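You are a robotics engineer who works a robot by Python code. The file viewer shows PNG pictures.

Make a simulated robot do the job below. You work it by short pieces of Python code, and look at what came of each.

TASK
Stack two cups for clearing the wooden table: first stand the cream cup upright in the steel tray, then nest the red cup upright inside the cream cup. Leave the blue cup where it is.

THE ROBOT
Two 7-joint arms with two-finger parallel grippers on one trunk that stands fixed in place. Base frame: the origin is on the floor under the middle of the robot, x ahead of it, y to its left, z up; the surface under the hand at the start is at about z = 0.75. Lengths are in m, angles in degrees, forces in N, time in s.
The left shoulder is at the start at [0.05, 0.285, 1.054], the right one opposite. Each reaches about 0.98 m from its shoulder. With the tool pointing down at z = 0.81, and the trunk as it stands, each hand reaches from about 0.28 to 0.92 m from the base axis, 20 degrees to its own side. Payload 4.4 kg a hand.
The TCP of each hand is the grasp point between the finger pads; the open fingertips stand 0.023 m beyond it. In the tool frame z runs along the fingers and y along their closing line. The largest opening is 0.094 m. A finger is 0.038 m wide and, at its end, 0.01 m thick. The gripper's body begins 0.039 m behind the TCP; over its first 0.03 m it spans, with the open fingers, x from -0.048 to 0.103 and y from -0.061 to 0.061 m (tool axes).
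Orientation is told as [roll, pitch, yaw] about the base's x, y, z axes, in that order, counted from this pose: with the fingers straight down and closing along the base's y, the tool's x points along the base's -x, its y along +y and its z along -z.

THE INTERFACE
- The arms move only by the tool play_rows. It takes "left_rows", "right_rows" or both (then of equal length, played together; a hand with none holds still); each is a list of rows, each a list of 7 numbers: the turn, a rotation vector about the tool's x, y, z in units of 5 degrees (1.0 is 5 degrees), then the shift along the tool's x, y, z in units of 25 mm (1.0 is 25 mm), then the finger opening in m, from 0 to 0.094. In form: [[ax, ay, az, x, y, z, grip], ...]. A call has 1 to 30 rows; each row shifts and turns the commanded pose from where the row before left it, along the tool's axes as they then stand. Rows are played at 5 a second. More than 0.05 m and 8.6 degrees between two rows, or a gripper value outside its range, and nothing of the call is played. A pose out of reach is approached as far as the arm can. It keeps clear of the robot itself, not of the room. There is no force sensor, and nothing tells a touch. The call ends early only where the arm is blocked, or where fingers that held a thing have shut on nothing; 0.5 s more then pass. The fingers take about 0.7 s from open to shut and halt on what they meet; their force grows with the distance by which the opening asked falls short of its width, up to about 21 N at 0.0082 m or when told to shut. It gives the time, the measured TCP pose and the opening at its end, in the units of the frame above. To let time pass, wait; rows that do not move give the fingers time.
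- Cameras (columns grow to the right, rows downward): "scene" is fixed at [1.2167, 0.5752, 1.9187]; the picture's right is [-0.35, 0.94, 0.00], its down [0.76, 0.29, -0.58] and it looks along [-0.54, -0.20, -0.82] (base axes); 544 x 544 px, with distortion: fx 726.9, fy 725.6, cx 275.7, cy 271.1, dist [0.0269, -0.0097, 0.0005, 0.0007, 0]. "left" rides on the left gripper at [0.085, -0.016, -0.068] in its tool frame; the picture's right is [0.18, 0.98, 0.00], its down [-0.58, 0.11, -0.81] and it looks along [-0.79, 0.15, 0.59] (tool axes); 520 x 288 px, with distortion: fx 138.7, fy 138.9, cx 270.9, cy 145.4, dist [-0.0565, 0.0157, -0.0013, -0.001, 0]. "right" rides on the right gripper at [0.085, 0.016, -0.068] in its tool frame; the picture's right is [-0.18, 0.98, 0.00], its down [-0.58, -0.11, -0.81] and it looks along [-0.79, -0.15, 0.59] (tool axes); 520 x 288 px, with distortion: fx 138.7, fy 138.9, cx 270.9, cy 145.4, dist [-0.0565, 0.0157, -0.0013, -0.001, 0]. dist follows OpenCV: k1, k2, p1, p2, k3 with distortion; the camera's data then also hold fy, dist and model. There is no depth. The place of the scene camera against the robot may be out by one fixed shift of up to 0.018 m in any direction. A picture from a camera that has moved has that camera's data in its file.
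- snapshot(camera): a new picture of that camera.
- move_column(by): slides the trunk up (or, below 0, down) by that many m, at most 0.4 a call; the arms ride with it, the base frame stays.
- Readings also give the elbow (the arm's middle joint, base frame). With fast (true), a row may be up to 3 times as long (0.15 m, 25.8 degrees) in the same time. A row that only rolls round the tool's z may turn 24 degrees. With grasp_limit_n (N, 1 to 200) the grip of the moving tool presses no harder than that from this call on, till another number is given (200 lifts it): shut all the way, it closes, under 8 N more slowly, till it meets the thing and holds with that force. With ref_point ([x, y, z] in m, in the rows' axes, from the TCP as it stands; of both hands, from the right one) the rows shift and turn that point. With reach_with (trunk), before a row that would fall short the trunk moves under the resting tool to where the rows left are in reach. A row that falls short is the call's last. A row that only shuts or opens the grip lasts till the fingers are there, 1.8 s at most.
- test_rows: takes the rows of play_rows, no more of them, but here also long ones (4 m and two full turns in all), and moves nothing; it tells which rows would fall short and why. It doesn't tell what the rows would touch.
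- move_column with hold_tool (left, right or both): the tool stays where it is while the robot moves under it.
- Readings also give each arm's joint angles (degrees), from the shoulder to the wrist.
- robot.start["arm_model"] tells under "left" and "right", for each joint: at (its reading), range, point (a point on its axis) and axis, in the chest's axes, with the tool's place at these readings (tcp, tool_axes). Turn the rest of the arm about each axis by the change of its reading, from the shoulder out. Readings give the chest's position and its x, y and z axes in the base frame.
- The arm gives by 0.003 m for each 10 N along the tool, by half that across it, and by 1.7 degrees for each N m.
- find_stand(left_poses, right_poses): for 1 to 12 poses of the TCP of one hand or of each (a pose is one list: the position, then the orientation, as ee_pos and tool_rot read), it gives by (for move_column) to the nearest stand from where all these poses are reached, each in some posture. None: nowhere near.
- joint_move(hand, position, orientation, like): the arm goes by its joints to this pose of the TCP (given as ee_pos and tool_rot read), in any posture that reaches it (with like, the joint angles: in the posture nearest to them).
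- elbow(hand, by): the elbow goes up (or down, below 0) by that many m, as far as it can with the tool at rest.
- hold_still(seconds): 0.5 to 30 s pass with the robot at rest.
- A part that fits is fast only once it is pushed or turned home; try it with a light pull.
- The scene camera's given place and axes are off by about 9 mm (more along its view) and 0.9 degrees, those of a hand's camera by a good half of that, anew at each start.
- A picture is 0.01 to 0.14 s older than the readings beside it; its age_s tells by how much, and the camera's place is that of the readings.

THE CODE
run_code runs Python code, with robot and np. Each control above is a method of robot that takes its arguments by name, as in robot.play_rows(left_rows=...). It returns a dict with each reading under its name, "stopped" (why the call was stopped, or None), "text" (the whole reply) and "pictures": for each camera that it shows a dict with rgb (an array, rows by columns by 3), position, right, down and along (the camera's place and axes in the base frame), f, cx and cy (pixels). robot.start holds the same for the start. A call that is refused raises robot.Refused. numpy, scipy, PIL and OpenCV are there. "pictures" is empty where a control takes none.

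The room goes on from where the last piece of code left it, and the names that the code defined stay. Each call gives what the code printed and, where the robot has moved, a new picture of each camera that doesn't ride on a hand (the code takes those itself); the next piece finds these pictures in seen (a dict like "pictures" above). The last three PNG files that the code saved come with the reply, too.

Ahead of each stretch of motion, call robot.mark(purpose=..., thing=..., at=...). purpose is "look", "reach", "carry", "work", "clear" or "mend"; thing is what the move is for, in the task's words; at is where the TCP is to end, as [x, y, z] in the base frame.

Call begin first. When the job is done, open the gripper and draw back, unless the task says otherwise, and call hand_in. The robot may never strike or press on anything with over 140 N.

Request:
begin()

```text
The code runs in /workdir/runs/start0.
clock: 0.0
left_ee_pos: [0.3785, 0.5176, 1.1503]
left_tool_rot: [-0.1, -0.1, 0.1]
left_width: 0.0938
left_joint angles: [9.9, 104.0, 20.2, 114.5, 116.6, -110.4, 30.6]
left_elbow: [0.0516, 0.6912, 1.1636]
right_ee_pos: [0.5882, 0.0411, 1.0799]
right_tool_rot: [0.0, 0.0, 0.0]
right_width: 0.094
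right_joint angles: [100.1, 7.9, -77.3, 79.4, -82.4, 105.6, -106.3]
right_elbow: [0.4601, -0.3246, 1.1333]
trunk travel left (down, up): [-0.134, 0.43]
chest position: [-0.0006, 0.0001, 1.0554]
chest axes: [[1.0, 0.0002, 0.0], [-0.0002, 1.0, 0.0], [0.0, 0.0, 1.0]]
at 0 s; pictures: scene
```

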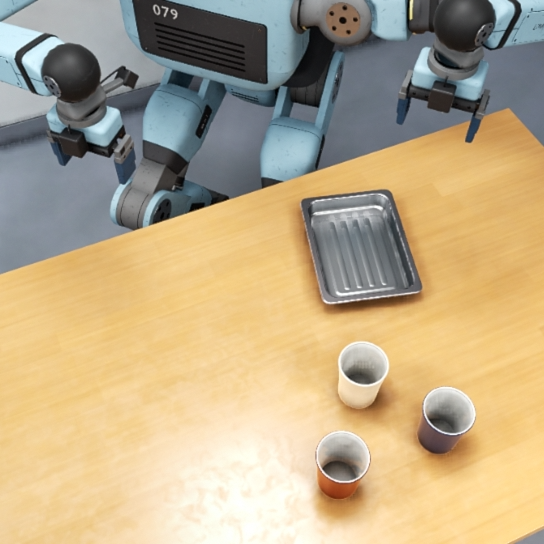

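```python
from PIL import Image
import cv2, json
print(robot.start.keys())
sc=robot.start['pictures']['scene']
print({k:v for k,v in sc.items() if k!='rgb'})
print(robot.start['arm_model'])
Image.fromarray(sc['rgb']).crop((270,160,510,530)).resize((960,1480),Image.LANCZOS).save('a.png')
l=robot.snapshot(camera='left'); r=robot.snapshot(camera='right')
print(l['text'])
L0=l['pictures']['left'];R0=r['pictures']['right']
print({k:v for k,v in L0.items() if k!='rgb'})
Image.fromarray(L0['rgb']).resize((1560,864),Image.LANCZOS).save('l.png')
Image.fromarray(R0['rgb']).resize((1560,864),Image.LANCZOS).save('r.png')
```

```text
dict_keys(['stopped', 'text', 'clock', 'left_ee_pos', 'left_tool_rot', 'left_width', 'left_joint angles', 'left_elbow', 'right_ee_pos', 'right_tool_rot', 'right_width', 'right_joint angles', 'right_elbow', 'trunk travel left (down, up)', 'chest position', 'chest axes', 'pictures', 'arm_model'])
{'position': array([1.2167, 0.5752, 1.9187]), 'right': array([-0.3516,  0.9362,  0.    ]), 'down': array([ 0.7646,  0.2872, -0.5769]), 'along': array([-0.5401, -0.2028, -0.8168]), 'f': 726.9, 'cx': 275.7, 'cy': 271.1, 'fy': 725.6, 'dist': array([ 0.0269, -0.0097,  0.0005,  0.0007,  0.    ]), 'model': 'radial', 'age_s': 0.016}
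{'left': {'at': [9.88, 103.99, 20.2, 114.45, 116.65, -110.38, 30.63], 'range': [[-66.0, 170.0], [-23.0, 147.0], [-147.0, 147.0], [2.0, 144.0], [-164.0, 164.0], [-115.0, 115.0], [-172.0, 172.0]], 'point': [[0.05, 0.2094, 0.0], [0.05, 0.285, 0.0], [0.0448, 0.4073, 0.03], [0.0499, 0.6909, 0.1099], [0.1596, 0.6467, 0.1629], [0.3789, 0.5168, 0.2576], [0.3789, 0.5167, 0.2026]], 'axis': [[0.0, -1.0, 0.0], [0.9852, 0.0, 0.1716], [0.0415, -0.9703, -0.2382], [0.4964, 0.2269, -0.8379], [-0.8065, 0.4777, -0.3485], [-0.5097, -0.8603, 0.0003], [0.0, 0.0004, 1.0]], 'slides': [False, False, False, False, False, False, False], 'tcp': [0.3789, 0.5167, 0.0956], 'tool_axes': [[-1.0, 0.0003, 0.0], [0.0003, 1.0, -0.0004], [0.0, -0.0004, -1.0]]}, 'right': {'at': [100.15, 7.86, -77.28, 79.37, -82.41, 105.57, -106.28], 'range': [[-66.0, 170.0], [-23.0, 147.0], [-147.0, 147.0], [2.0, 144.0], [-164.0, 164.0], [-115.0, 115.0], [-172.0, 172.0]], 'point': [[0.05, -0.2094, 0.0], [0.05, -0.285, 0.0], [0.1729, -0.3022, 0.022], [0.4614, -0.3231, 0.0781], [0.5149, -0.211, 0.115], [0.5886, 0.0404, 0.188], [0.5886, 0.0404, 0.133]], 'axis': [[0.0, -1.0, 0.0], [0.1762, 0.0, -0.9844], [0.9751, -0.1368, 0.1746], [-0.2015, -0.218, 0.9549], [0.2709, 0.9245, 0.2683], [-0.9597, 0.2812, 0.0], [-0.0001, -0.0002, -1.0]], 'slides': [False, False, False, False, False, False, False], 'tcp': [0.5886, 0.0404, 0.026], 'tool_axes': [[-1.0, 0.0008, 0.0001], [0.0008, 1.0, -0.0002], [-0.0001, -0.0002, -1.0]]}}
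taken
{'position': array([0.2923, 0.5011, 1.218 ]), 'right': array([-0.1843,  0.9829, -0.001 ]), 'down': array([0.5811, 0.1097, 0.8065]), 'along': array([ 0.7927,  0.148 , -0.5914]), 'f': 138.7, 'cx': 270.9, 'cy': 145.4, 'fy': 138.9, 'dist': array([-0.0565,  0.0157, -0.0013, -0.001 ,  0.    ]), 'model': 'radial', 'age_s': 0.026}
at 0 s; pictures: a.png, l.png, r.png
```

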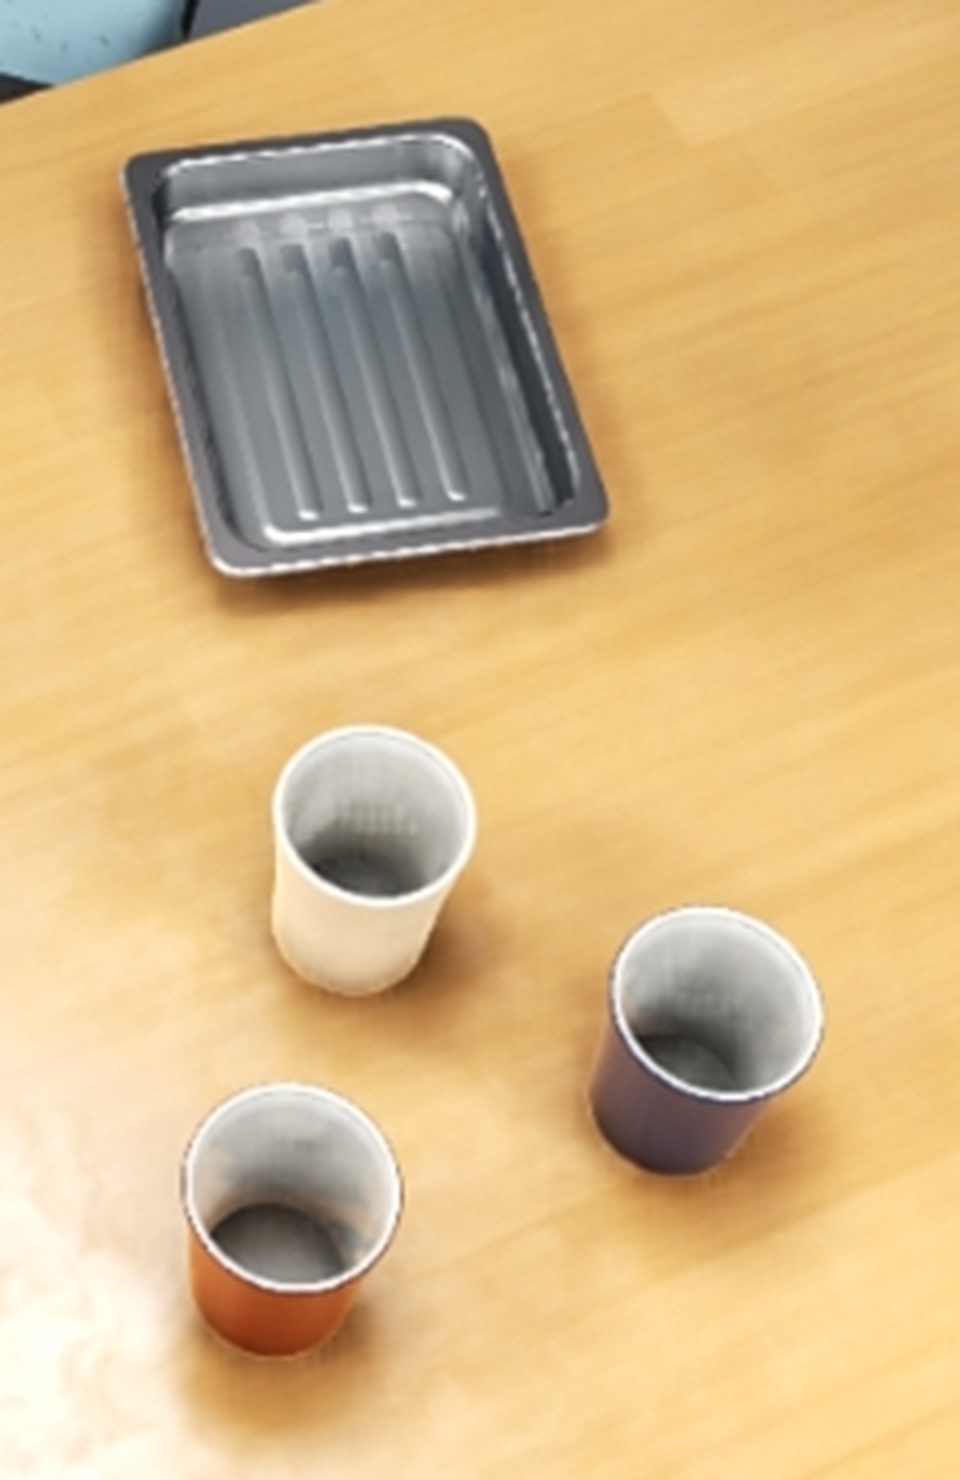

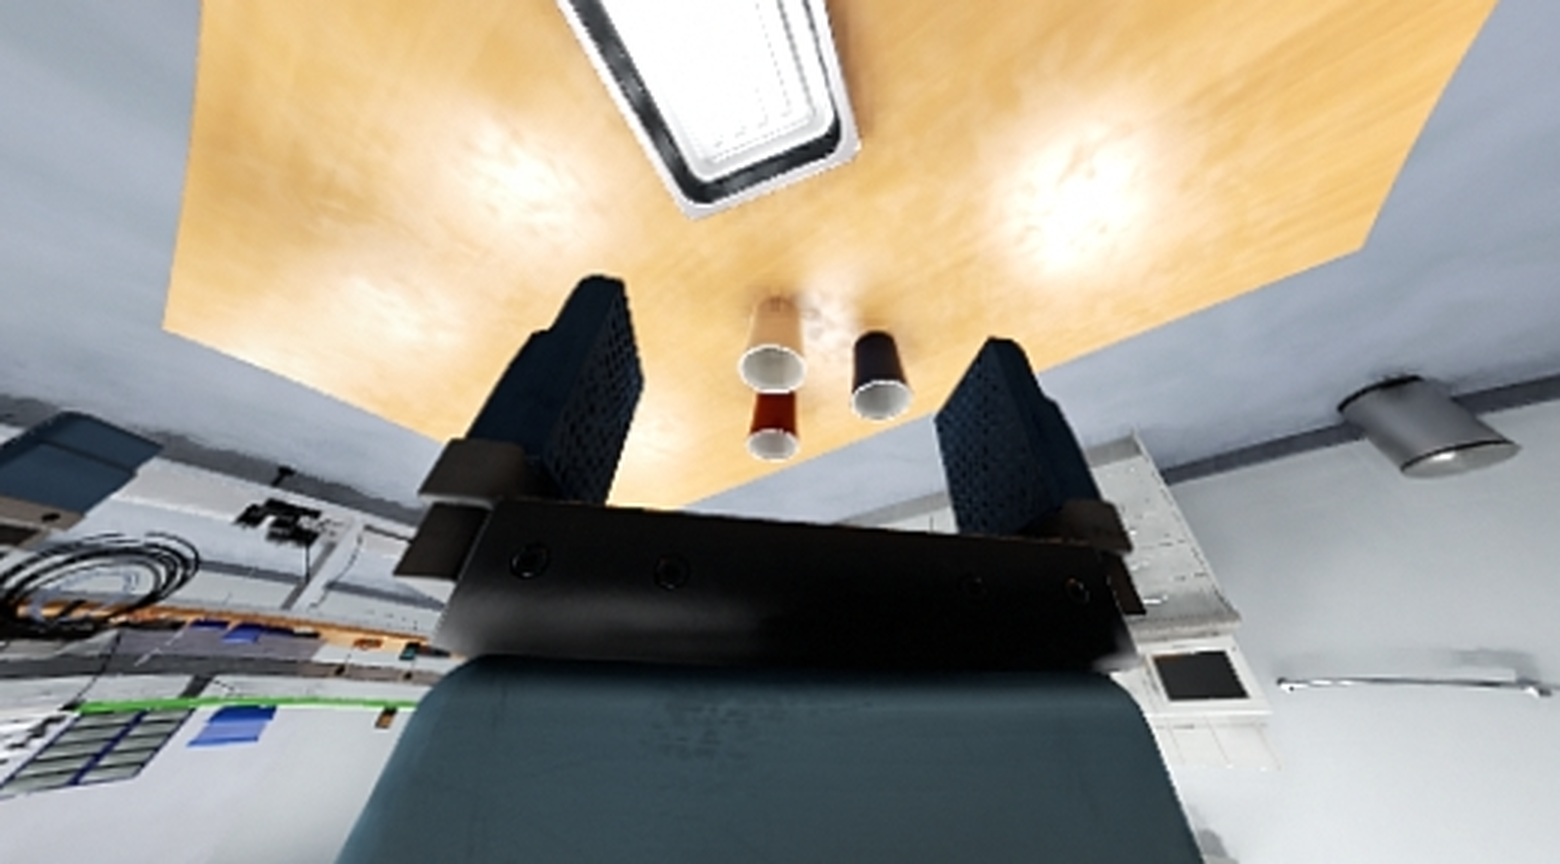

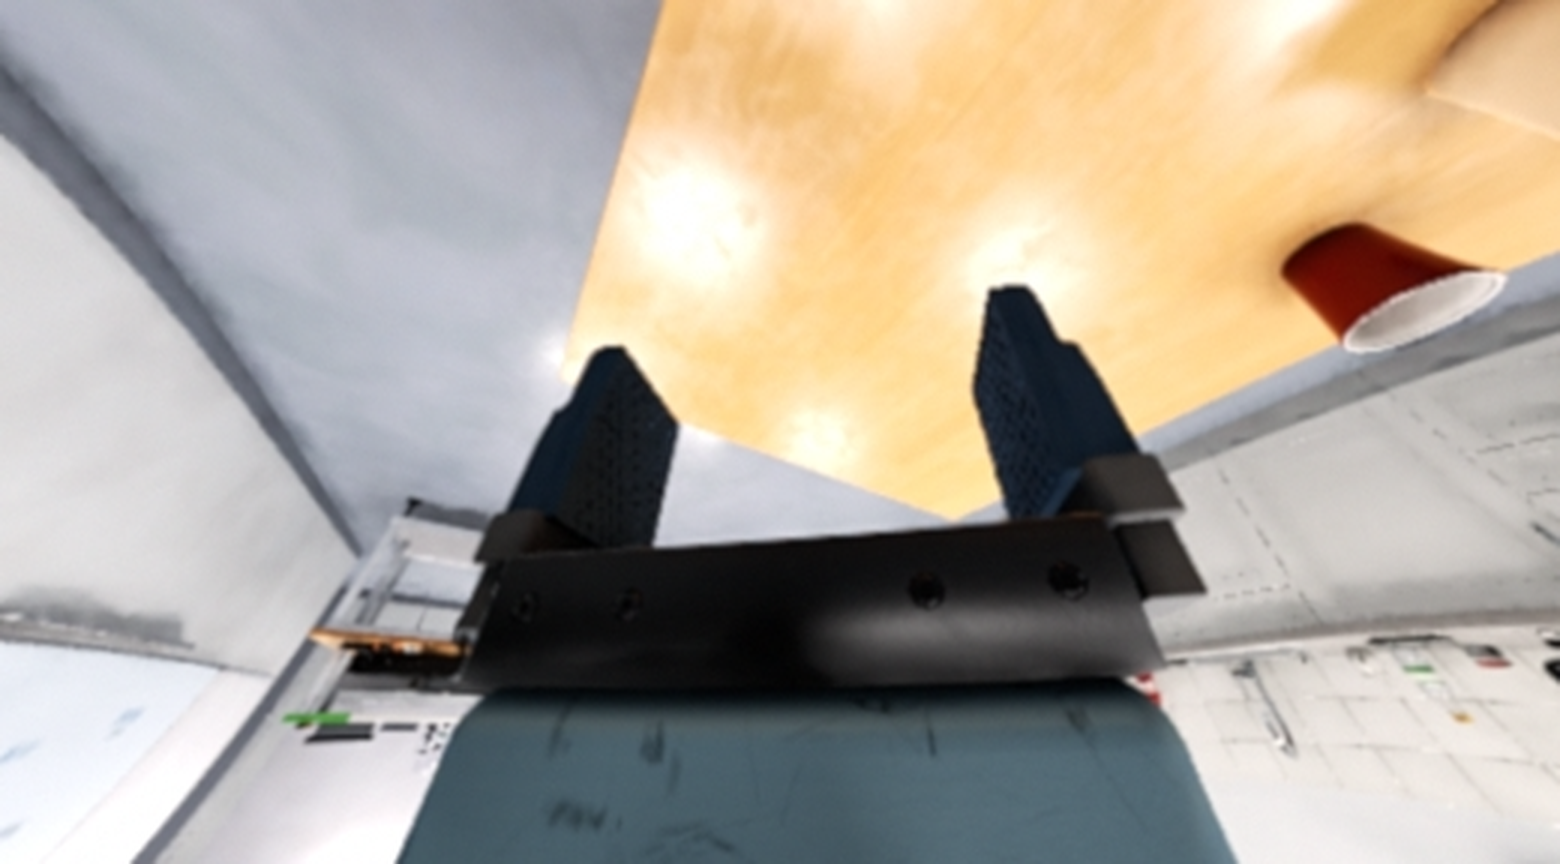

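```python
from scipy.spatial.transform import Rotation as Rot
from scipy.optimize import least_squares
def KD(c): return np.array([[c['f'],0,c['cx']],[0,c.get('fy',c['f']),c['cy']],[0,0,1.]]),np.array(c['dist'],float)
def CR(c):
    M=np.array([c['right'],c['down'],c['along']],float)
    u,s,vt=np.linalg.svd(M); return u@vt
def ray(c,uv):
    K,D=KD(c)
    p=cv2.undistortPointsIter(np.array([[uv]],float),K,D,None,None,(3,100,1e-9))[0,0]
    d=CR(c).T@np.array([p[0],p[1],1]); return d/np.linalg.norm(d)
def onz(c,uv,z):
    d=ray(c,uv); o=np.array(c['position']); return o+d*(z-o[2])/d[2]
def proj(c,P):
    K,D=KD(c); P=np.atleast_2d(P)
    Q=(P-np.array(c['position']))@CR(c).T
    return cv2.projectPoints(Q,np.zeros(3),np.zeros(3),K,D)[0][:,0]
def tri(*a):
    A=np.zeros((3,3));b=np.zeros(3)
    for c,uv in a:
        d=ray(c,uv);M=np.eye(3)-np.outer(d,d);A+=M;b+=M@np.array(c['position'])
    P=np.linalg.solve(A,b)
    return P,[np.linalg.norm(np.cross(P-np.array(c['position']),ray(c,uv))).round(4) for c,uv in a]
def s4(x,y): return (270+(x+.5)/4-.5,160+(y+.5)/4-.5)
def h3(x,y): return ((x+.5)/3-.5,(y+.5)/3-.5)
print('cream',tri((sc,s4(374,815)),(L0,h3(772,368))))
print('red',tri((sc,s4(293,1186)),(L0,h3(772,444))))
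print('red',tri((sc,s4(293,1186)),(L0,h3(772,444)),(R0,h3(1424,311))))
print('red',tri((L0,h3(772,444)),(R0,h3(1424,311))))
print('blue',tri((sc,s4(716,1003)),(L0,h3(882,399))))
print('tray',tri((sc,s4(220,573)),(L0,h3(692,218))),tri((sc,s4(606,520)),(L0,h3(860,152))))
for n,uv in [('cream base',s4(349,930)),('red base',s4(275,1282)),('blue',s4(669,1105))]:
    print(n,onz(sc,uv,0.75))
for uv in [s4(123,158),s4(483,115),s4(612,522),s4(215,580)]: print(onz(sc,uv,0.775))
def crop(c,box,k,name):
    Image.fromarray(c['rgb']).crop(box).resize(((box[2]-box[0])*k,(box[3]-box[1])*k),Image.BICUBIC).save(name)
crop(L0,(230,85,320,165),12,'l.png')
crop(sc,(300,330,490,510),6,'a.png')
```

```text
cream (array([0.64149438, 0.51382545, 0.86378372]), [np.float64(0.0025), np.float64(0.0025)])
red (array([0.80111308, 0.53013979, 0.85978174]), [np.float64(0.0027), np.float64(0.0027)])
red (array([0.80316279, 0.5297847 , 0.86124264]), [np.float64(0.0026), np.float64(0.004), np.float64(0.0032)])
red (array([0.80764647, 0.53352323, 0.85782732]), [np.float64(0.0023), np.float64(0.0023)])
blue (array([0.67224521, 0.66066011, 0.8613746 ]), [np.float64(0.001), np.float64(0.001)])
tray (array([0.51256027, 0.41199707, 0.79915873]), [np.float64(0.0059), np.float64(0.0059)]) (array([0.42355524, 0.56540194, 0.80306904]), [np.float64(0.0016), np.float64(0.0016)])
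cream base [0.63809623 0.51039775 0.75      ]
red base [0.79957453 0.52775231 0.75      ]
blue [0.66807388 0.66037114 0.75      ]
[0.271333   0.27475596 0.775     ]
[0.17730034 0.44114976 0.775     ]
[0.40411241 0.566432   0.775     ]
[0.50096466 0.40139084 0.775     ]
at 0 s; pictures: l.png, a.png
```

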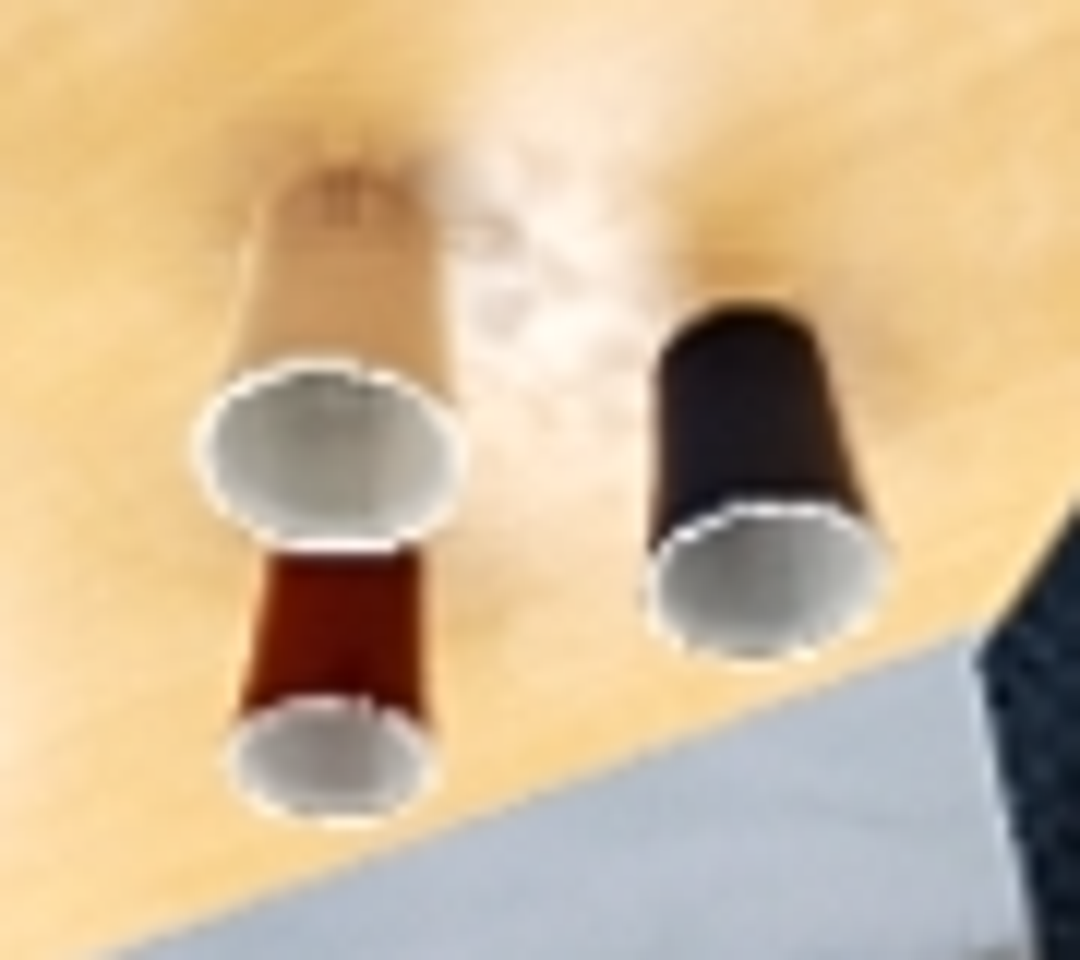

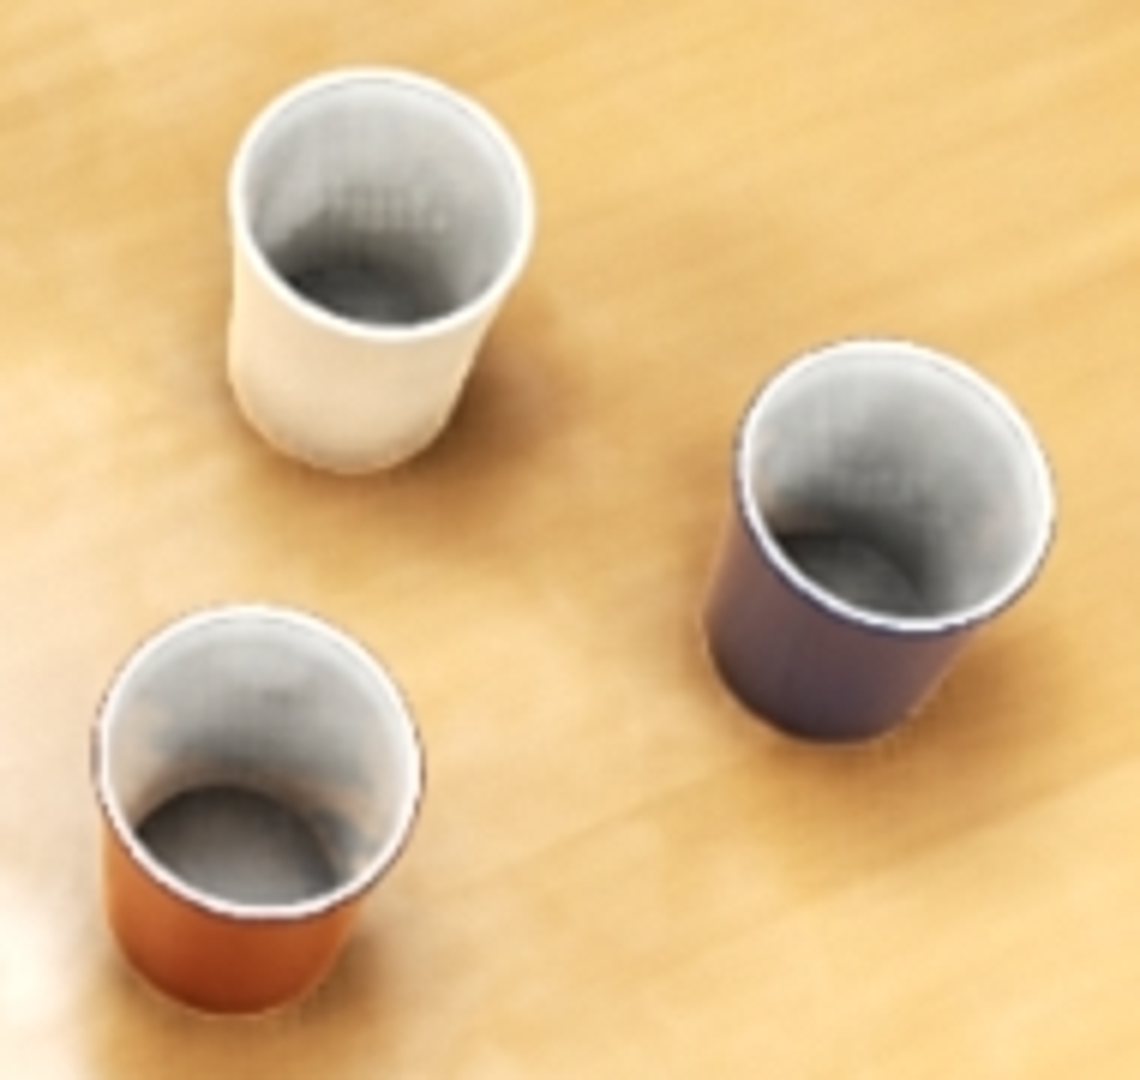

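```python
def circ(c,r,n=360):
    t=np.linspace(0,2*np.pi,n,endpoint=False); return np.array(c)+np.c_[r*np.cos(t),r*np.sin(t),0*t]
def cp(box,k,pts): return np.array([(box[0]+(x+.5)/k-.5,box[1]+(y+.5)/k-.5) for x,y in pts])
def sd(c,cen,r,pts):
    q=proj(c,circ(cen,r)).astype(np.float32)
    return np.array([cv2.pointPolygonTest(q,(float(x),float(y)),True) for x,y in pts])
def fitz(c,pts,z):
    P=np.array([onz(c,p,z) for p in pts])
    s=least_squares(lambda v:np.linalg.norm(P[:,:2]-v[:2],axis=1)-v[2],[*P.mean(0)[:2],.04])
    return s.x.round(4),np.abs(s.fun).max().round(4)
B=(300,330);
rimS={'cream':cp(B,6,[(370,66),(229,195),(535,212),(390,340),(275,102),(485,112),(495,293),(280,295)]),
'red':cp(B,6,[(250,602),(92,755),(427,770),(268,922),(140,645),(375,650),(380,875),(145,873)]),
'blue':cp(B,6,[(875,337),(733,468),(1057,510),(915,637),(775,375),(1000,390),(1020,592),(795,588)])}
BL=(230,85)
rimL={'cream':cp(BL,12,[(325,357),(193,450),(468,460),(335,556),(235,385),(425,390),(430,525),(235,522)]),
'red':cp(BL,12,[(330,697),(226,760),(438,765),(335,826)]),
'blue':cp(BL,12,[(780,500),(645,590),(891,572),(760,660)])}
for n in rimS:
    for z in (.85,.86,.87): print(n,z,fitz(sc,rimS[n],z),fitz(L0,rimL[n],z))
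baseS={'cream':cp(B,6,[(228,360),(245,420),(290,457),(345,473),(410,455),(452,410)]),
'red':cp(B,6,[(106,905),(125,962),(175,1003),(230,1015),(295,997),(340,950)]),
'blue':cp(B,6,[(704,625),(720,680),(770,727),(830,743),(890,728),(925,695)])}
for n in baseS:
    for z in (.74,.75,.76): print(n,z,fitz(sc,baseS[n],z))
def overlay(c,box,k,curves,name):
    im=np.array(Image.fromarray(c['rgb']).crop(box).resize(((box[2]-box[0])*k,(box[3]-box[1])*k),Image.BICUBIC))
    for P in curves:
        q=(proj(c,P)-np.array(box[:2])+.5)*k-.5
        for p in q: 
            if np.all(np.abs(p)<1e4): cv2.circle(im,(int(round(p[0])),int(round(p[1]))),1,(0,255,0),-1)
    Image.fromarray(im).save(name)
crop(sc,(290,175,435,320),8,'a.png')
crop(L0,(170,0,310,85),9,'l.png')
crop(sc,(380,0,520,160),7,'h.png')
```

```text
cream 0.85 (array([0.6332, 0.5101, 0.0416]), np.float64(0.0011)) (array([0.6587, 0.5177, 0.0417]), np.float64(0.0013))
cream 0.86 (array([0.6387, 0.5107, 0.0412]), np.float64(0.0011)) (array([0.6488, 0.5173, 0.0406]), np.float64(0.0012))
cream 0.87 (array([0.6441, 0.5113, 0.0409]), np.float64(0.0011)) (array([0.6388, 0.5168, 0.0395]), np.float64(0.0012))
red 0.85 (array([0.7971, 0.5267, 0.0422]), np.float64(0.0006)) (array([0.8196, 0.5353, 0.0419]), np.float64(0.0013))
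red 0.86 (array([0.8011, 0.5272, 0.0418]), np.float64(0.0006)) (array([0.8052, 0.5344, 0.0408]), np.float64(0.0012))
red 0.87 (array([0.805 , 0.5276, 0.0414]), np.float64(0.0006)) (array([0.7909, 0.5335, 0.0396]), np.float64(0.0012))
blue 0.85 (array([0.6664, 0.6605, 0.042 ]), np.float64(0.0006)) (array([0.6879, 0.6672, 0.0406]), np.float64(0.0003))
blue 0.86 (array([0.6715, 0.6597, 0.0416]), np.float64(0.0006)) (array([0.6772, 0.6627, 0.0395]), np.float64(0.0003))
blue 0.87 (array([0.6767, 0.6589, 0.0412]), np.float64(0.0006)) (array([0.6664, 0.6582, 0.0384]), np.float64(0.0003))
cream 0.74 (array([0.6304, 0.5086, 0.0341]), np.float64(0.0004))
cream 0.75 (array([0.6354, 0.5092, 0.0338]), np.float64(0.0004))
cream 0.76 (array([0.6404, 0.5097, 0.0335]), np.float64(0.0004))
red 0.74 (array([0.794 , 0.5248, 0.0337]), np.float64(0.0006))
red 0.75 (array([0.7976, 0.5252, 0.0334]), np.float64(0.0006))
red 0.76 (array([0.8011, 0.5256, 0.0331]), np.float64(0.0005))
blue 0.74 (array([0.6624, 0.6595, 0.0327]), np.float64(0.0003))
blue 0.75 (array([0.6671, 0.6588, 0.0324]), np.float64(0.0003))
blue 0.76 (array([0.6718, 0.6581, 0.0322]), np.float64(0.0003))
at 0 s; pictures: a.png, l.png, h.png
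```

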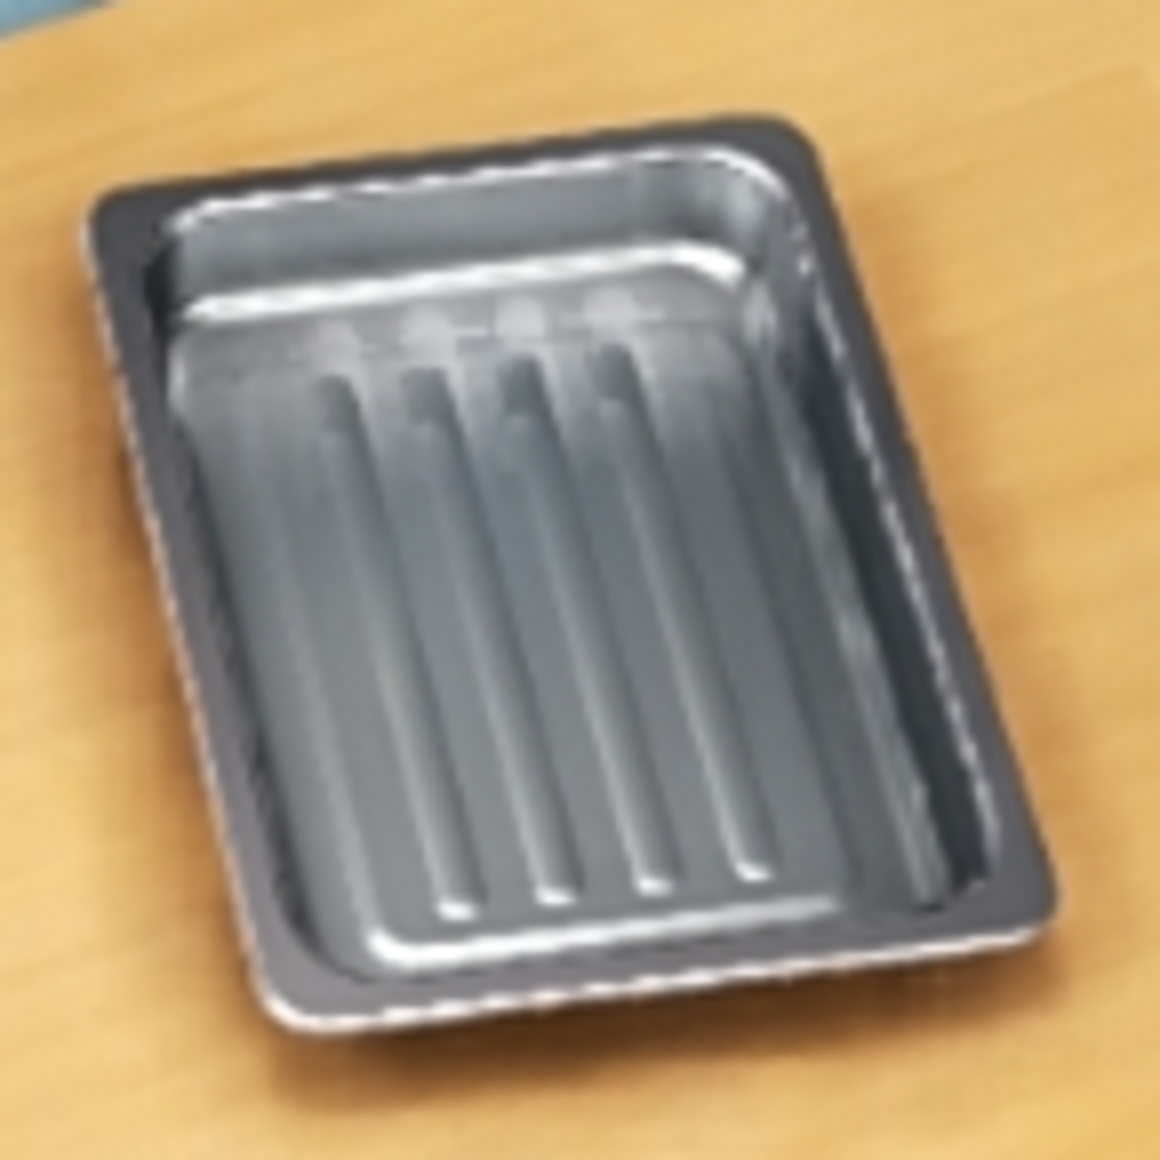

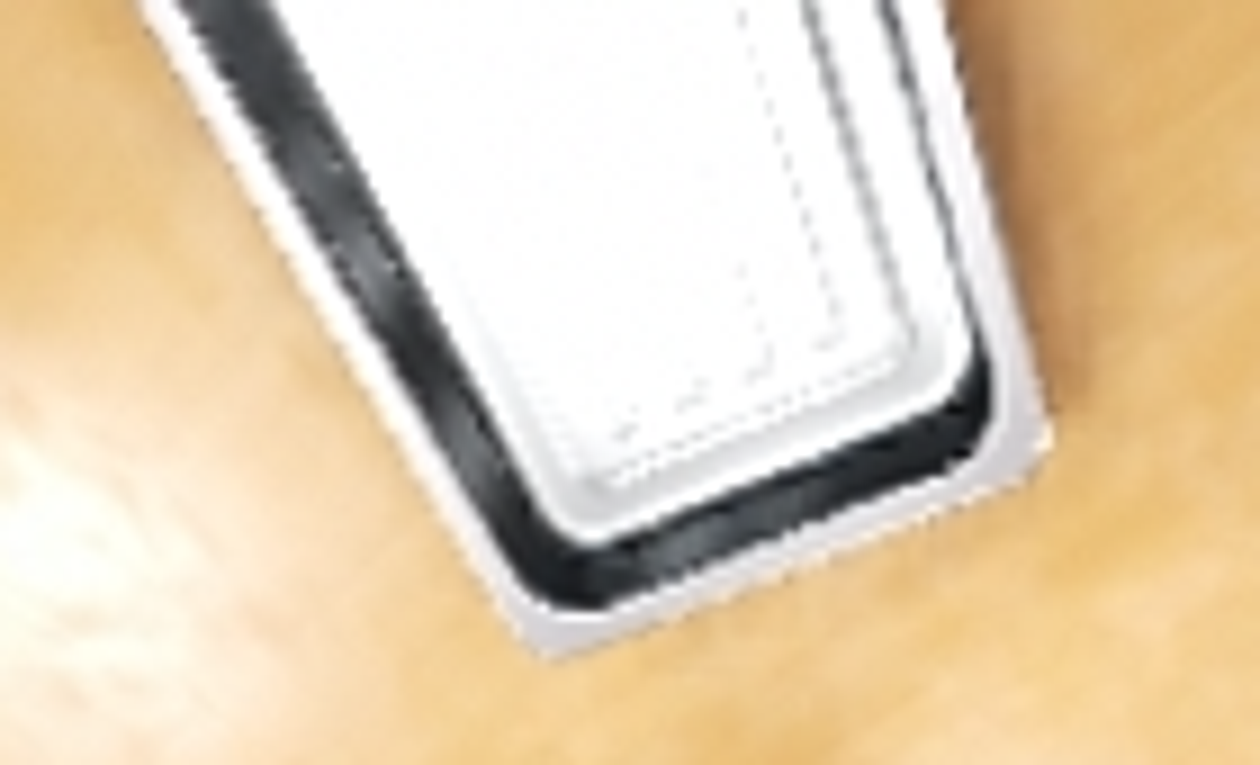

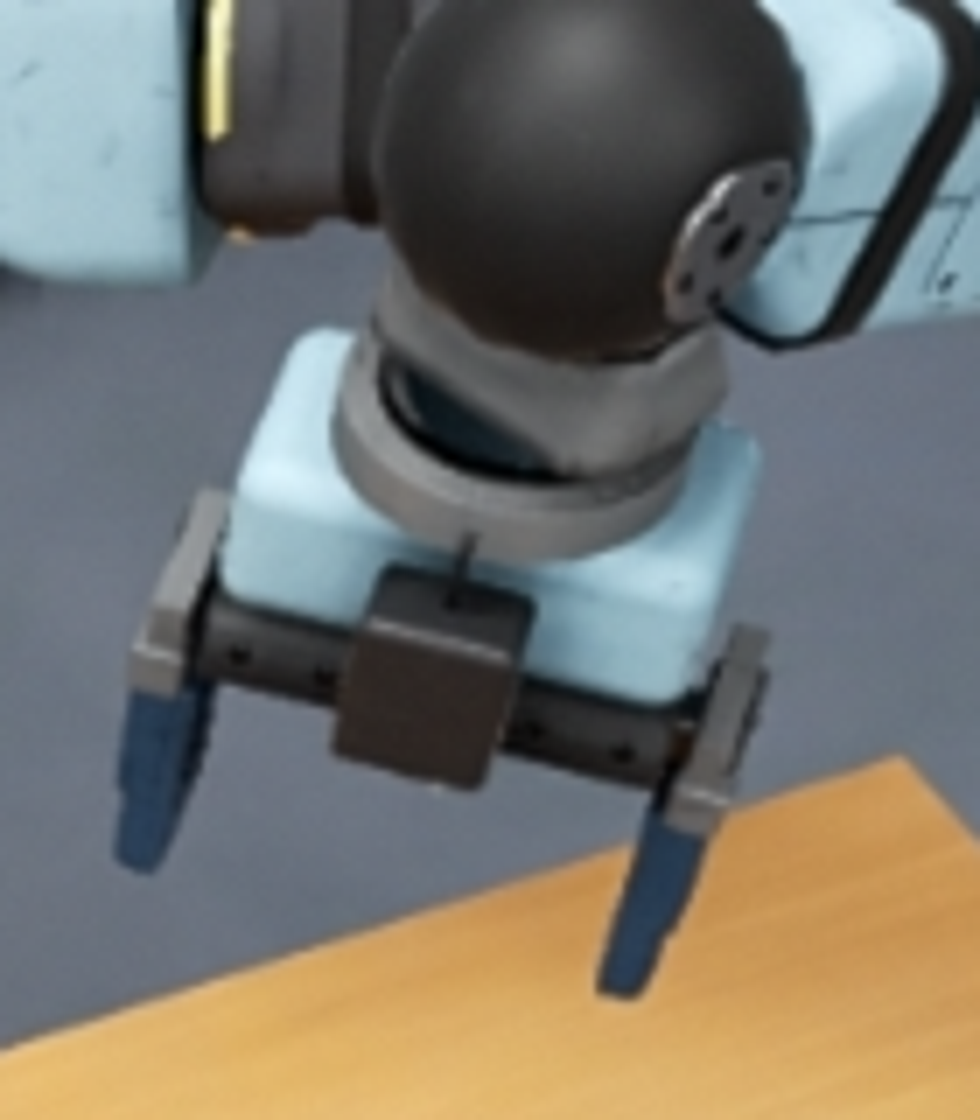

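```python
R00=np.diag([-1.,1,-1])
def Rt(rpy): return Rot.from_euler('xyz',rpy,degrees=True).as_matrix()@R00
def mkrows(p0,Ra,poses):
    rows=[];p=np.array(p0,float);R=Ra
    for q,Q,g in poses:
        rv=Rot.from_matrix(R.T@Q).as_rotvec(degrees=True)/5
        sh=R.T@(np.array(q)-p)/0.025
        rows.append([*map(float,rv),*map(float,sh),float(g)]);p=np.array(q,float);R=Q
    return rows
st=robot.start
D=Rt([0,0,0])
way=[(0.642,0.514,0.93),(0.642,0.514,0.855),(0.62,0.51,0.94),(0.38,0.44,0.94),(0.365,0.43,0.86),(0.365,0.43,0.93),(0.805,0.532,0.93),(0.805,0.532,0.86),(0.805,0.532,0.92),(0.365,0.43,1.0),(0.365,0.43,0.90),(0.365,0.43,1.05)]
t=robot.test_rows(left_rows=mkrows(st['left_ee_pos'],Rt(st['left_tool_rot']),[(w,D,.094) for w in way]))
print(t['text'])
# scene check on finger tips
for h in ('left','right'):
    p=np.array(st[h+'_ee_pos'])
    print(h,proj(sc,[p+[0,-.052,-.023],p+[0,.052,-.023]]))
print(cp((380,0),7,[(138,858),(622,985)]))
crop(sc,(30,100,160,200),8,'h.png')
T=cp((290,175),8,[(75,192),(802,105),(1072,935),(268,1042)])
for z in (.78,.79,.80):
    P=np.array([onz(sc,u,z) for u in T]);print(z,P.round(3).tolist(),P.mean(0).round(3),[onz(L0,u,z).round(3) for u in cp((170,0),9,[(1063,465),(537,672)])])
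```

```text
left hand would fall short: row 7, 8, 9 (row 7: joint 1, 2 at its end (1 is at the shoulder); short by 0.032 m and 0.0 degrees; another posture of the arm reaches the last pose; with reach_with the robot looks for a place from which the rows are in reach)
left [[400.46849007 131.21952519]
 [467.4939564  148.16546664]]
right [[ 70.37094696 176.23269692]
 [128.83834814 193.56874714]]
[[399.28571429 122.14285714]
 [468.42857143 140.28571429]]
0.78 [[0.275, 0.273, 0.78], [0.18, 0.44, 0.78], [0.41, 0.569, 0.78], [0.505, 0.402, 0.78]] [0.343 0.421 0.78 ] [array([0.432, 0.575, 0.78 ]), array([0.529, 0.411, 0.78 ])]
0.79 [[0.283, 0.275, 0.79], [0.19, 0.441, 0.79], [0.417, 0.569, 0.79], [0.511, 0.403, 0.79]] [0.35  0.422 0.79 ] [array([0.429, 0.573, 0.79 ]), array([0.524, 0.413, 0.79 ])]
0.8 [[0.292, 0.278, 0.8], [0.199, 0.443, 0.8], [0.424, 0.569, 0.8], [0.517, 0.405, 0.8]] [0.358 0.424 0.8  ] [array([0.426, 0.572, 0.8  ]), array([0.518, 0.415, 0.8  ])]
at 0 s; pictures: scene, h.png
```

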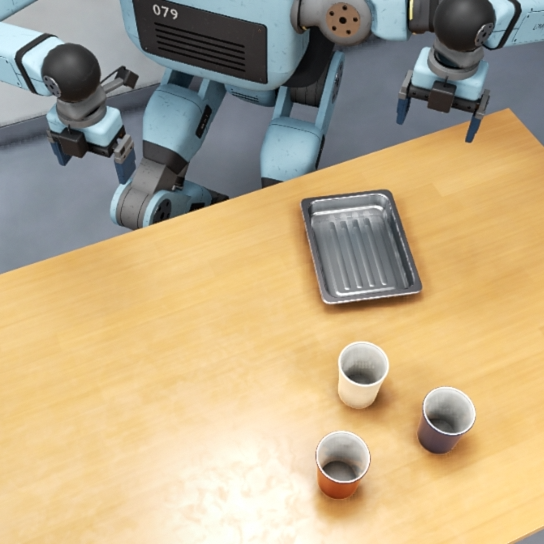

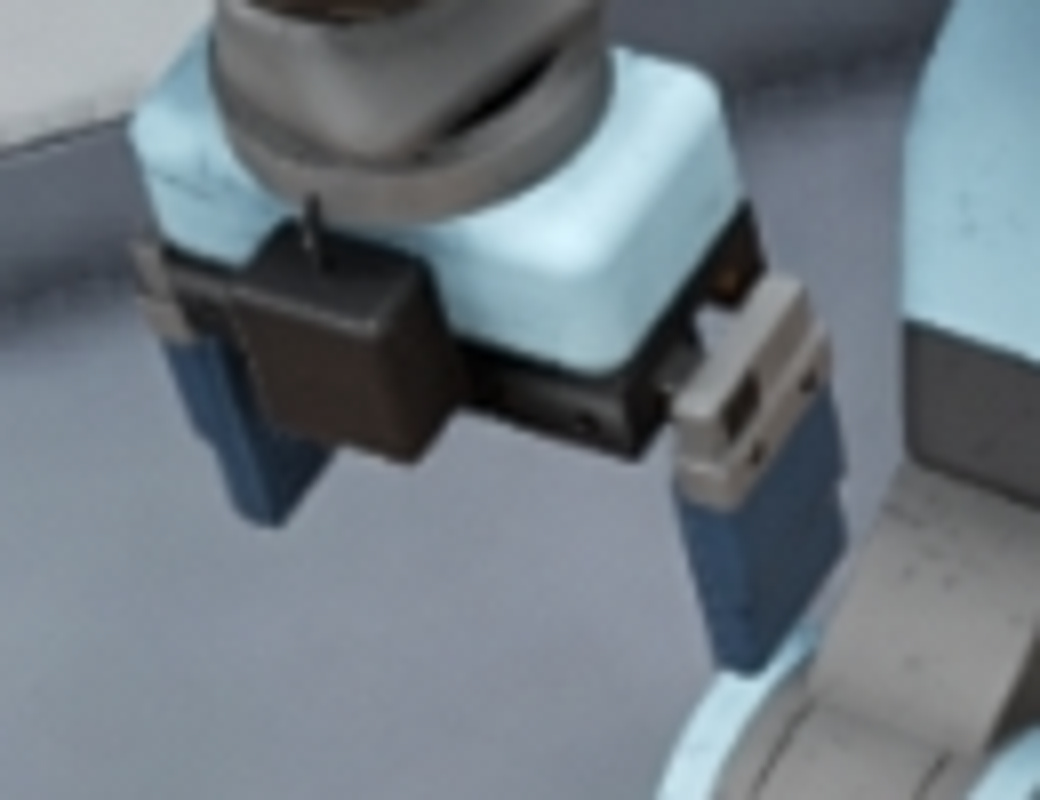

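```python
AM=st['arm_model']['left']
chest=np.array(st['chest position'])
def fk(q,chest=chest):
    R=np.eye(3);t=np.zeros(3);pts=[]
    for i in range(7):
        a=np.array(AM['axis'][i]);a=a/np.linalg.norm(a);p=np.array(AM['point'][i])
        pts.append(R@p+t+chest)
        Ri=Rot.from_rotvec(a*np.radians(q[i]-AM['at'][i])).as_matrix()
        t=R@(p-Ri@p)+t;R=R@Ri
    return R@np.array(AM['tcp'])+t+chest,R@np.array(AM['tool_axes']).T,np.array(pts)
lo,hi=np.array(AM['range']).T
def ik(p,R,q0,w=1e-4):
    def f(q):
        a,b,_=fk(q);return np.r_[(a-p)*10,Rot.from_matrix(b.T@R).as_rotvec()*2,(q-q0)*w]
    s=least_squares(f,np.clip(q0,lo+1.01,hi-1.01),bounds=(lo+1,hi-1));return s.x,np.linalg.norm(s.fun[:6])
rng=np.random.default_rng(0)
for p in [(0.642,0.514,0.93),(0.805,0.532,0.86),(0.37,0.43,0.86)]:
    print(p);out=[]
    for k in range(25):
        q,e=ik(np.array(p),D,rng.uniform(lo,hi))
        if e<2e-3 and q[5]<0: out.append((q.round(0).tolist(),fk(q)[2][3].round(2).tolist()))
    for o in sorted(out): print('  ',o)
for pitch,yaw in [(0,0),(-10,0),(-15,0),(-20,0),(-15,15)]:
    Q=Rt([0,pitch,yaw])
    t=robot.test_rows(left_rows=mkrows(st['left_ee_pos'],Rt(st['left_tool_rot']),[(w,D if i<6 else Q,.094) for i,w in enumerate(way)]))
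    print(pitch,yaw,Q[:,2].round(2),t['text'])
print(robot.find_stand(left_poses=[[*w,0,0,0] for w in way])['text'])
```

```text
(0.642, 0.514, 0.93)
   ([-65.0, 121.0, 58.0, 84.0, 104.0, -82.0, 21.0], [0.26, 0.64, 1.14])
   ([60.0, 53.0, -38.0, 84.0, 68.0, -114.0, 18.0], [0.29, 0.61, 0.94])
   ([60.0, 53.0, -38.0, 84.0, 68.0, -114.0, 18.0], [0.29, 0.61, 0.94])
   ([60.0, 53.0, -38.0, 84.0, 68.0, -114.0, 18.0], [0.29, 0.61, 0.94])
   ([60.0, 53.0, -38.0, 84.0, 68.0, -114.0, 18.0], [0.29, 0.61, 0.94])
   ([67.0, 57.0, -51.0, 84.0, 75.0, -108.0, 20.0], [0.28, 0.63, 0.97])
   ([105.0, -18.0, 106.0, 84.0, -105.0, -81.0, -63.0], [0.44, 0.17, 1.15])
   ([129.0, -0.0, 146.0, 84.0, -148.0, -55.0, -43.0], [0.39, 0.29, 1.31])
(0.805, 0.532, 0.86)
   ([83.0, 34.0, -75.0, 34.0, 78.0, -91.0, -1.0], [0.41, 0.51, 1.02])
   ([87.0, 35.0, -89.0, 34.0, 89.0, -88.0, -1.0], [0.41, 0.51, 1.04])
   ([88.0, 1.0, 93.0, 34.0, -92.0, -87.0, -36.0], [0.47, 0.32, 1.04])
   ([90.0, 35.0, -99.0, 34.0, 97.0, -85.0, -1.0], [0.41, 0.51, 1.05])
   ([90.0, 35.0, -98.0, 34.0, 96.0, -86.0, -1.0], [0.41, 0.51, 1.05])
   ([94.0, 34.0, -111.0, 34.0, 108.0, -82.0, -1.0], [0.41, 0.5, 1.07])
(0.37, 0.43, 0.86)
   ([-22.0, 146.0, -13.0, 135.0, 117.0, -28.0, 33.0], [0.19, 0.52, 1.37])
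   ([-22.0, 146.0, -13.0, 135.0, 117.0, -28.0, 33.0], [0.19, 0.52, 1.37])
   ([-19.0, 98.0, 9.0, 135.0, 88.0, -78.0, 47.0], [0.09, 0.7, 1.1])
   ([4.0, 63.0, 4.0, 135.0, 74.0, -114.0, 41.0], [0.08, 0.66, 0.86])
   ([4.0, 63.0, 4.0, 135.0, 74.0, -114.0, 41.0], [0.08, 0.66, 0.86])
   ([4.0, 63.0, 4.0, 135.0, 74.0, -114.0, 41.0], [0.08, 0.66, 0.86])
   ([94.0, 89.0, -100.0, 135.0, 86.0, -86.0, 46.0], [0.08, 0.7, 1.05])
   ([136.0, -15.0, 143.0, 135.0, -108.0, -37.0, -88.0], [0.34, 0.19, 1.34])
   ([139.0, -11.0, 146.0, 135.0, -113.0, -32.0, -85.0], [0.33, 0.21, 1.36])
0 0 [ 0.  0. -1.] left hand would fall short: row 7, 8, 9 (row 7: joint 1, 2 at its end (1 is at the shoulder); short by 0.032 m and 0.0 degrees; another posture of the arm reaches the last pose; with reach_with the robot looks for a place from which the rows are in reach)
-10 0 [ 0.17  0.   -0.98] left hand would fall short: row 7, 8, 9 (row 7: joint 1, 2 at its end (1 is at the shoulder); short by 0.004 m and 0.0 degrees; another posture of the arm reaches the last pose; with reach_with the robot looks for a place from which the rows are in reach)
-15 0 [ 0.26  0.   -0.97] left hand would fall short: row 8, 9 (row 8: joint 1, 2 at its end (1 is at the shoulder); short by 0.035 m and 0.0 degrees; another posture of the arm reaches the last pose; with reach_with the robot looks for a place from which the rows are in reach)
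-20 0 [ 0.34  0.   -0.94] left hand would fall short: row 8 (row 8: joint 1, 2 at its end (1 is at the shoulder); short by 0.006 m and 0.0 degrees; another posture of the arm reaches the last pose; with reach_with the robot looks for a place from which the rows are in reach)
-15 15 [ 0.25  0.07 -0.97] left hand would fall short: row 8, 9 (row 8: joint 1, 2 at its end (1 is at the shoulder); short by 0.036 m and 0.0 degrees; another posture of the arm reaches the last pose; with reach_with the robot looks for a place from which the rows are in reach)
by: None
at 0 s; pictures: scene
```

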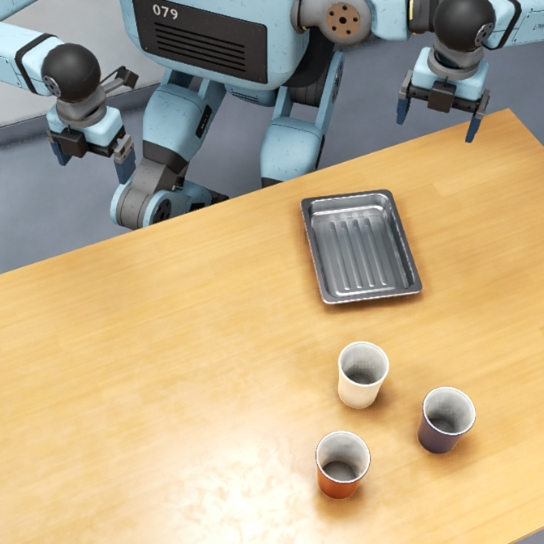

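```python
q0=np.array(st['left_joint angles'])
for like in ([67,57,-51,84,75,-108,20],[78,58,-70,84,84,-100,20],[90,60,-90,84,92,-92,20]):
    q1,e=ik(np.array([0.645,0.517,0.95]),D,np.array(like,float));print(q1.round(1),e,fk(q1)[2][3].round(3))
    for s in np.linspace(0,1,7):
        a,b,c=fk(q0+(q1-q0)*s);print('   ',a.round(3),b[:,2].round(2),c[3].round(2))
for w in way: print(w,robot.find_stand(left_poses=[[*w,0,0,0]])['text'])
```

```text
[  69.3   56.5  -50.5   82.8   75.2 -109.9   19.8] 1.1202190581183678e-06 [0.283 0.627 0.981]
    [0.378 0.517 1.151] [ 0.  0. -1.] [0.05 0.69 1.17]
    [0.401 0.571 1.116] [ 0.04 -0.08 -1.  ] [0.05 0.7  1.11]
    [0.434 0.603 1.069] [ 0.06 -0.15 -0.99] [0.07 0.7  1.05]
    [0.479 0.611 1.021] [ 0.05 -0.18 -0.98] [0.11 0.7  1.01]
    [0.532 0.596 0.981] [ 0.03 -0.17 -0.98] [0.16 0.68 0.98]
    [0.589 0.562 0.956] [ 0.01 -0.11 -0.99] [0.22 0.66 0.97]
    [0.645 0.517 0.95 ] [ 0. -0. -1.] [0.28 0.63 0.98]
[  80.9   60.1  -68.8   82.8   83.7 -102.6   21.2] 9.463758370169441e-07 [0.273 0.64  1.027]
    [0.378 0.517 1.151] [ 0.  0. -1.] [0.05 0.69 1.17]
    [0.402 0.569 1.112] [ 0.03 -0.11 -0.99] [0.05 0.7  1.11]
    [0.436 0.597 1.062] [ 0.05 -0.18 -0.98] [0.07 0.71 1.06]
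    [0.482 0.601 1.013] [ 0.04 -0.22 -0.97] [0.11 0.7  1.02]
    [0.536 0.582 0.974] [ 0.01 -0.21 -0.98] [0.16 0.69 1.  ]
    [0.592 0.551 0.951] [-0.   -0.14 -0.99] [0.22 0.67 1.  ]
    [0.645 0.517 0.95 ] [ 0. -0. -1.] [0.27 0.64 1.03]
[ 94.4  61.4 -88.5  82.8  91.4 -95.6  21.5] 1.2891366301340309e-06 [0.267 0.644 1.073]
    [0.378 0.517 1.151] [ 0.  0. -1.] [0.05 0.69 1.17]
    [0.402 0.567 1.106] [ 0.03 -0.13 -0.99] [0.05 0.7  1.11]
    [0.439 0.59  1.052] [ 0.04 -0.23 -0.97] [0.07 0.71 1.06]
    [0.488 0.587 1.001] [ 0.02 -0.28 -0.96] [0.11 0.7  1.03]
    [0.542 0.563 0.963] [-0.   -0.26 -0.97] [0.16 0.69 1.02]
    [0.596 0.535 0.945] [-0.02 -0.17 -0.99] [0.22 0.67 1.03]
    [0.645 0.517 0.95 ] [ 0. -0. -1.] [0.27 0.64 1.07]
(0.642, 0.514, 0.93) by: 0.0
(0.642, 0.514, 0.855) by: 0.0
(0.62, 0.51, 0.94) by: 0.0
(0.38, 0.44, 0.94) by: 0.0
(0.365, 0.43, 0.86) by: 0.0
(0.365, 0.43, 0.93) by: 0.0
(0.805, 0.532, 0.93) by: None
(0.805, 0.532, 0.86) by: None
(0.805, 0.532, 0.92) by: None
(0.365, 0.43, 1.0) by: 0.0
(0.365, 0.43, 0.9) by: 0.0
(0.365, 0.43, 1.05) by: 0.0
at 0 s; pictures: scene
```

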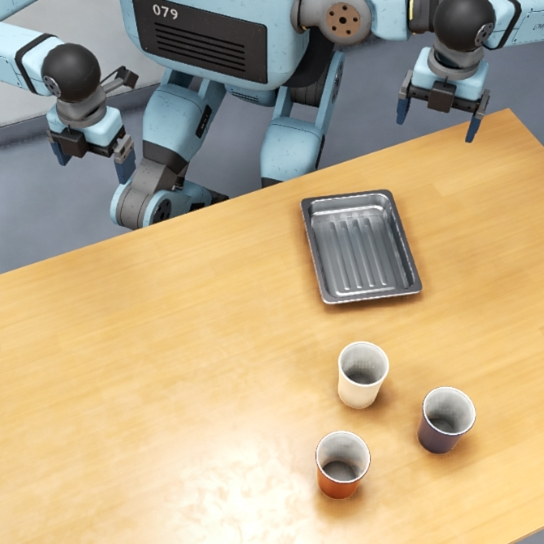

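```python
for pitch in (0,-5,-10,-15,-20,-25,-30):
    print(pitch,[robot.find_stand(left_poses=[[x,0.532,z,0,pitch,0]])['text'] for x in (0.79,0.805,0.82) for z in (0.86,0.93)])
for pitch,yaw in [(-20,0),(-25,0),(-30,0),(-25,15),(-30,15)]:
    Q=Rt([0,pitch,yaw])
    t=robot.test_rows(left_rows=mkrows(st['left_ee_pos'],Rt(st['left_tool_rot']),[(w,Q,.094) for i,w in enumerate(way)]))
    print(pitch,yaw,Q[:,2].round(2),t['text'])
```

```text
0 ['by: None', 'by: None', 'by: None', 'by: None', 'by: None', 'by: None']
-5 ['by: 0.0', 'by: 0.0', 'by: None', 'by: None', 'by: None', 'by: None']
-10 ['by: 0.0', 'by: 0.0', 'by: 0.0', 'by: 0.0', 'by: None', 'by: None']
-15 ['by: 0.0', 'by: 0.0', 'by: 0.0', 'by: 0.0', 'by: 0.0', 'by: 0.0']
-20 ['by: 0.0', 'by: 0.0', 'by: 0.0', 'by: 0.0', 'by: 0.0', 'by: 0.0']
-25 ['by: 0.0', 'by: 0.0', 'by: 0.0', 'by: 0.0', 'by: 0.0', 'by: 0.0']
-30 ['by: 0.0', 'by: 0.0', 'by: 0.0', 'by: 0.0', 'by: 0.0', 'by: 0.0']
-20 0 [ 0.34  0.   -0.94] left hand would fall short: row 8 (row 8: joint 1, 2 at its end (1 is at the shoulder); short by 0.006 m and 0.0 degrees; another posture of the arm reaches the last pose; with reach_with the robot looks for a place from which the rows are in reach)
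-25 0 [ 0.42  0.   -0.91] left hand would fall short: row 5, 6, 11, 12 (row 5: joint 4 at its end (1 is at the shoulder); short by 0.021 m and 0.0 degrees; another posture of the arm reaches the last pose; with reach_with the robot looks for a place from which the rows are in reach)
-30 0 [ 0.5   0.   -0.87] left hand would fall short: row 5, 6, 10, 11, 12 (row 5: joint 4 at its end (1 is at the shoulder); short by 0.073 m and 0.0 degrees; another posture of the arm reaches the last pose; with reach_with the robot looks for a place from which the rows are in reach)
-25 15 [ 0.41  0.11 -0.91] left hand would fall short: row 5, 6, 11, 12 (row 5: joint 4 at its end (1 is at the shoulder); short by 0.058 m and 0.0 degrees; another posture of the arm reaches the last pose; with reach_with the robot looks for a place from which the rows are in reach)
-30 15 [ 0.48  0.13 -0.87] left hand would fall short: row 4, 5, 6, 10, 11, 12 (row 4: joint 4 at its end (1 is at the shoulder); short by 0.008 m and 0.0 degrees; another posture of the arm reaches the last pose; with reach_with the robot looks for a place from which the rows are in reach)
at 0 s; pictures: scene
```

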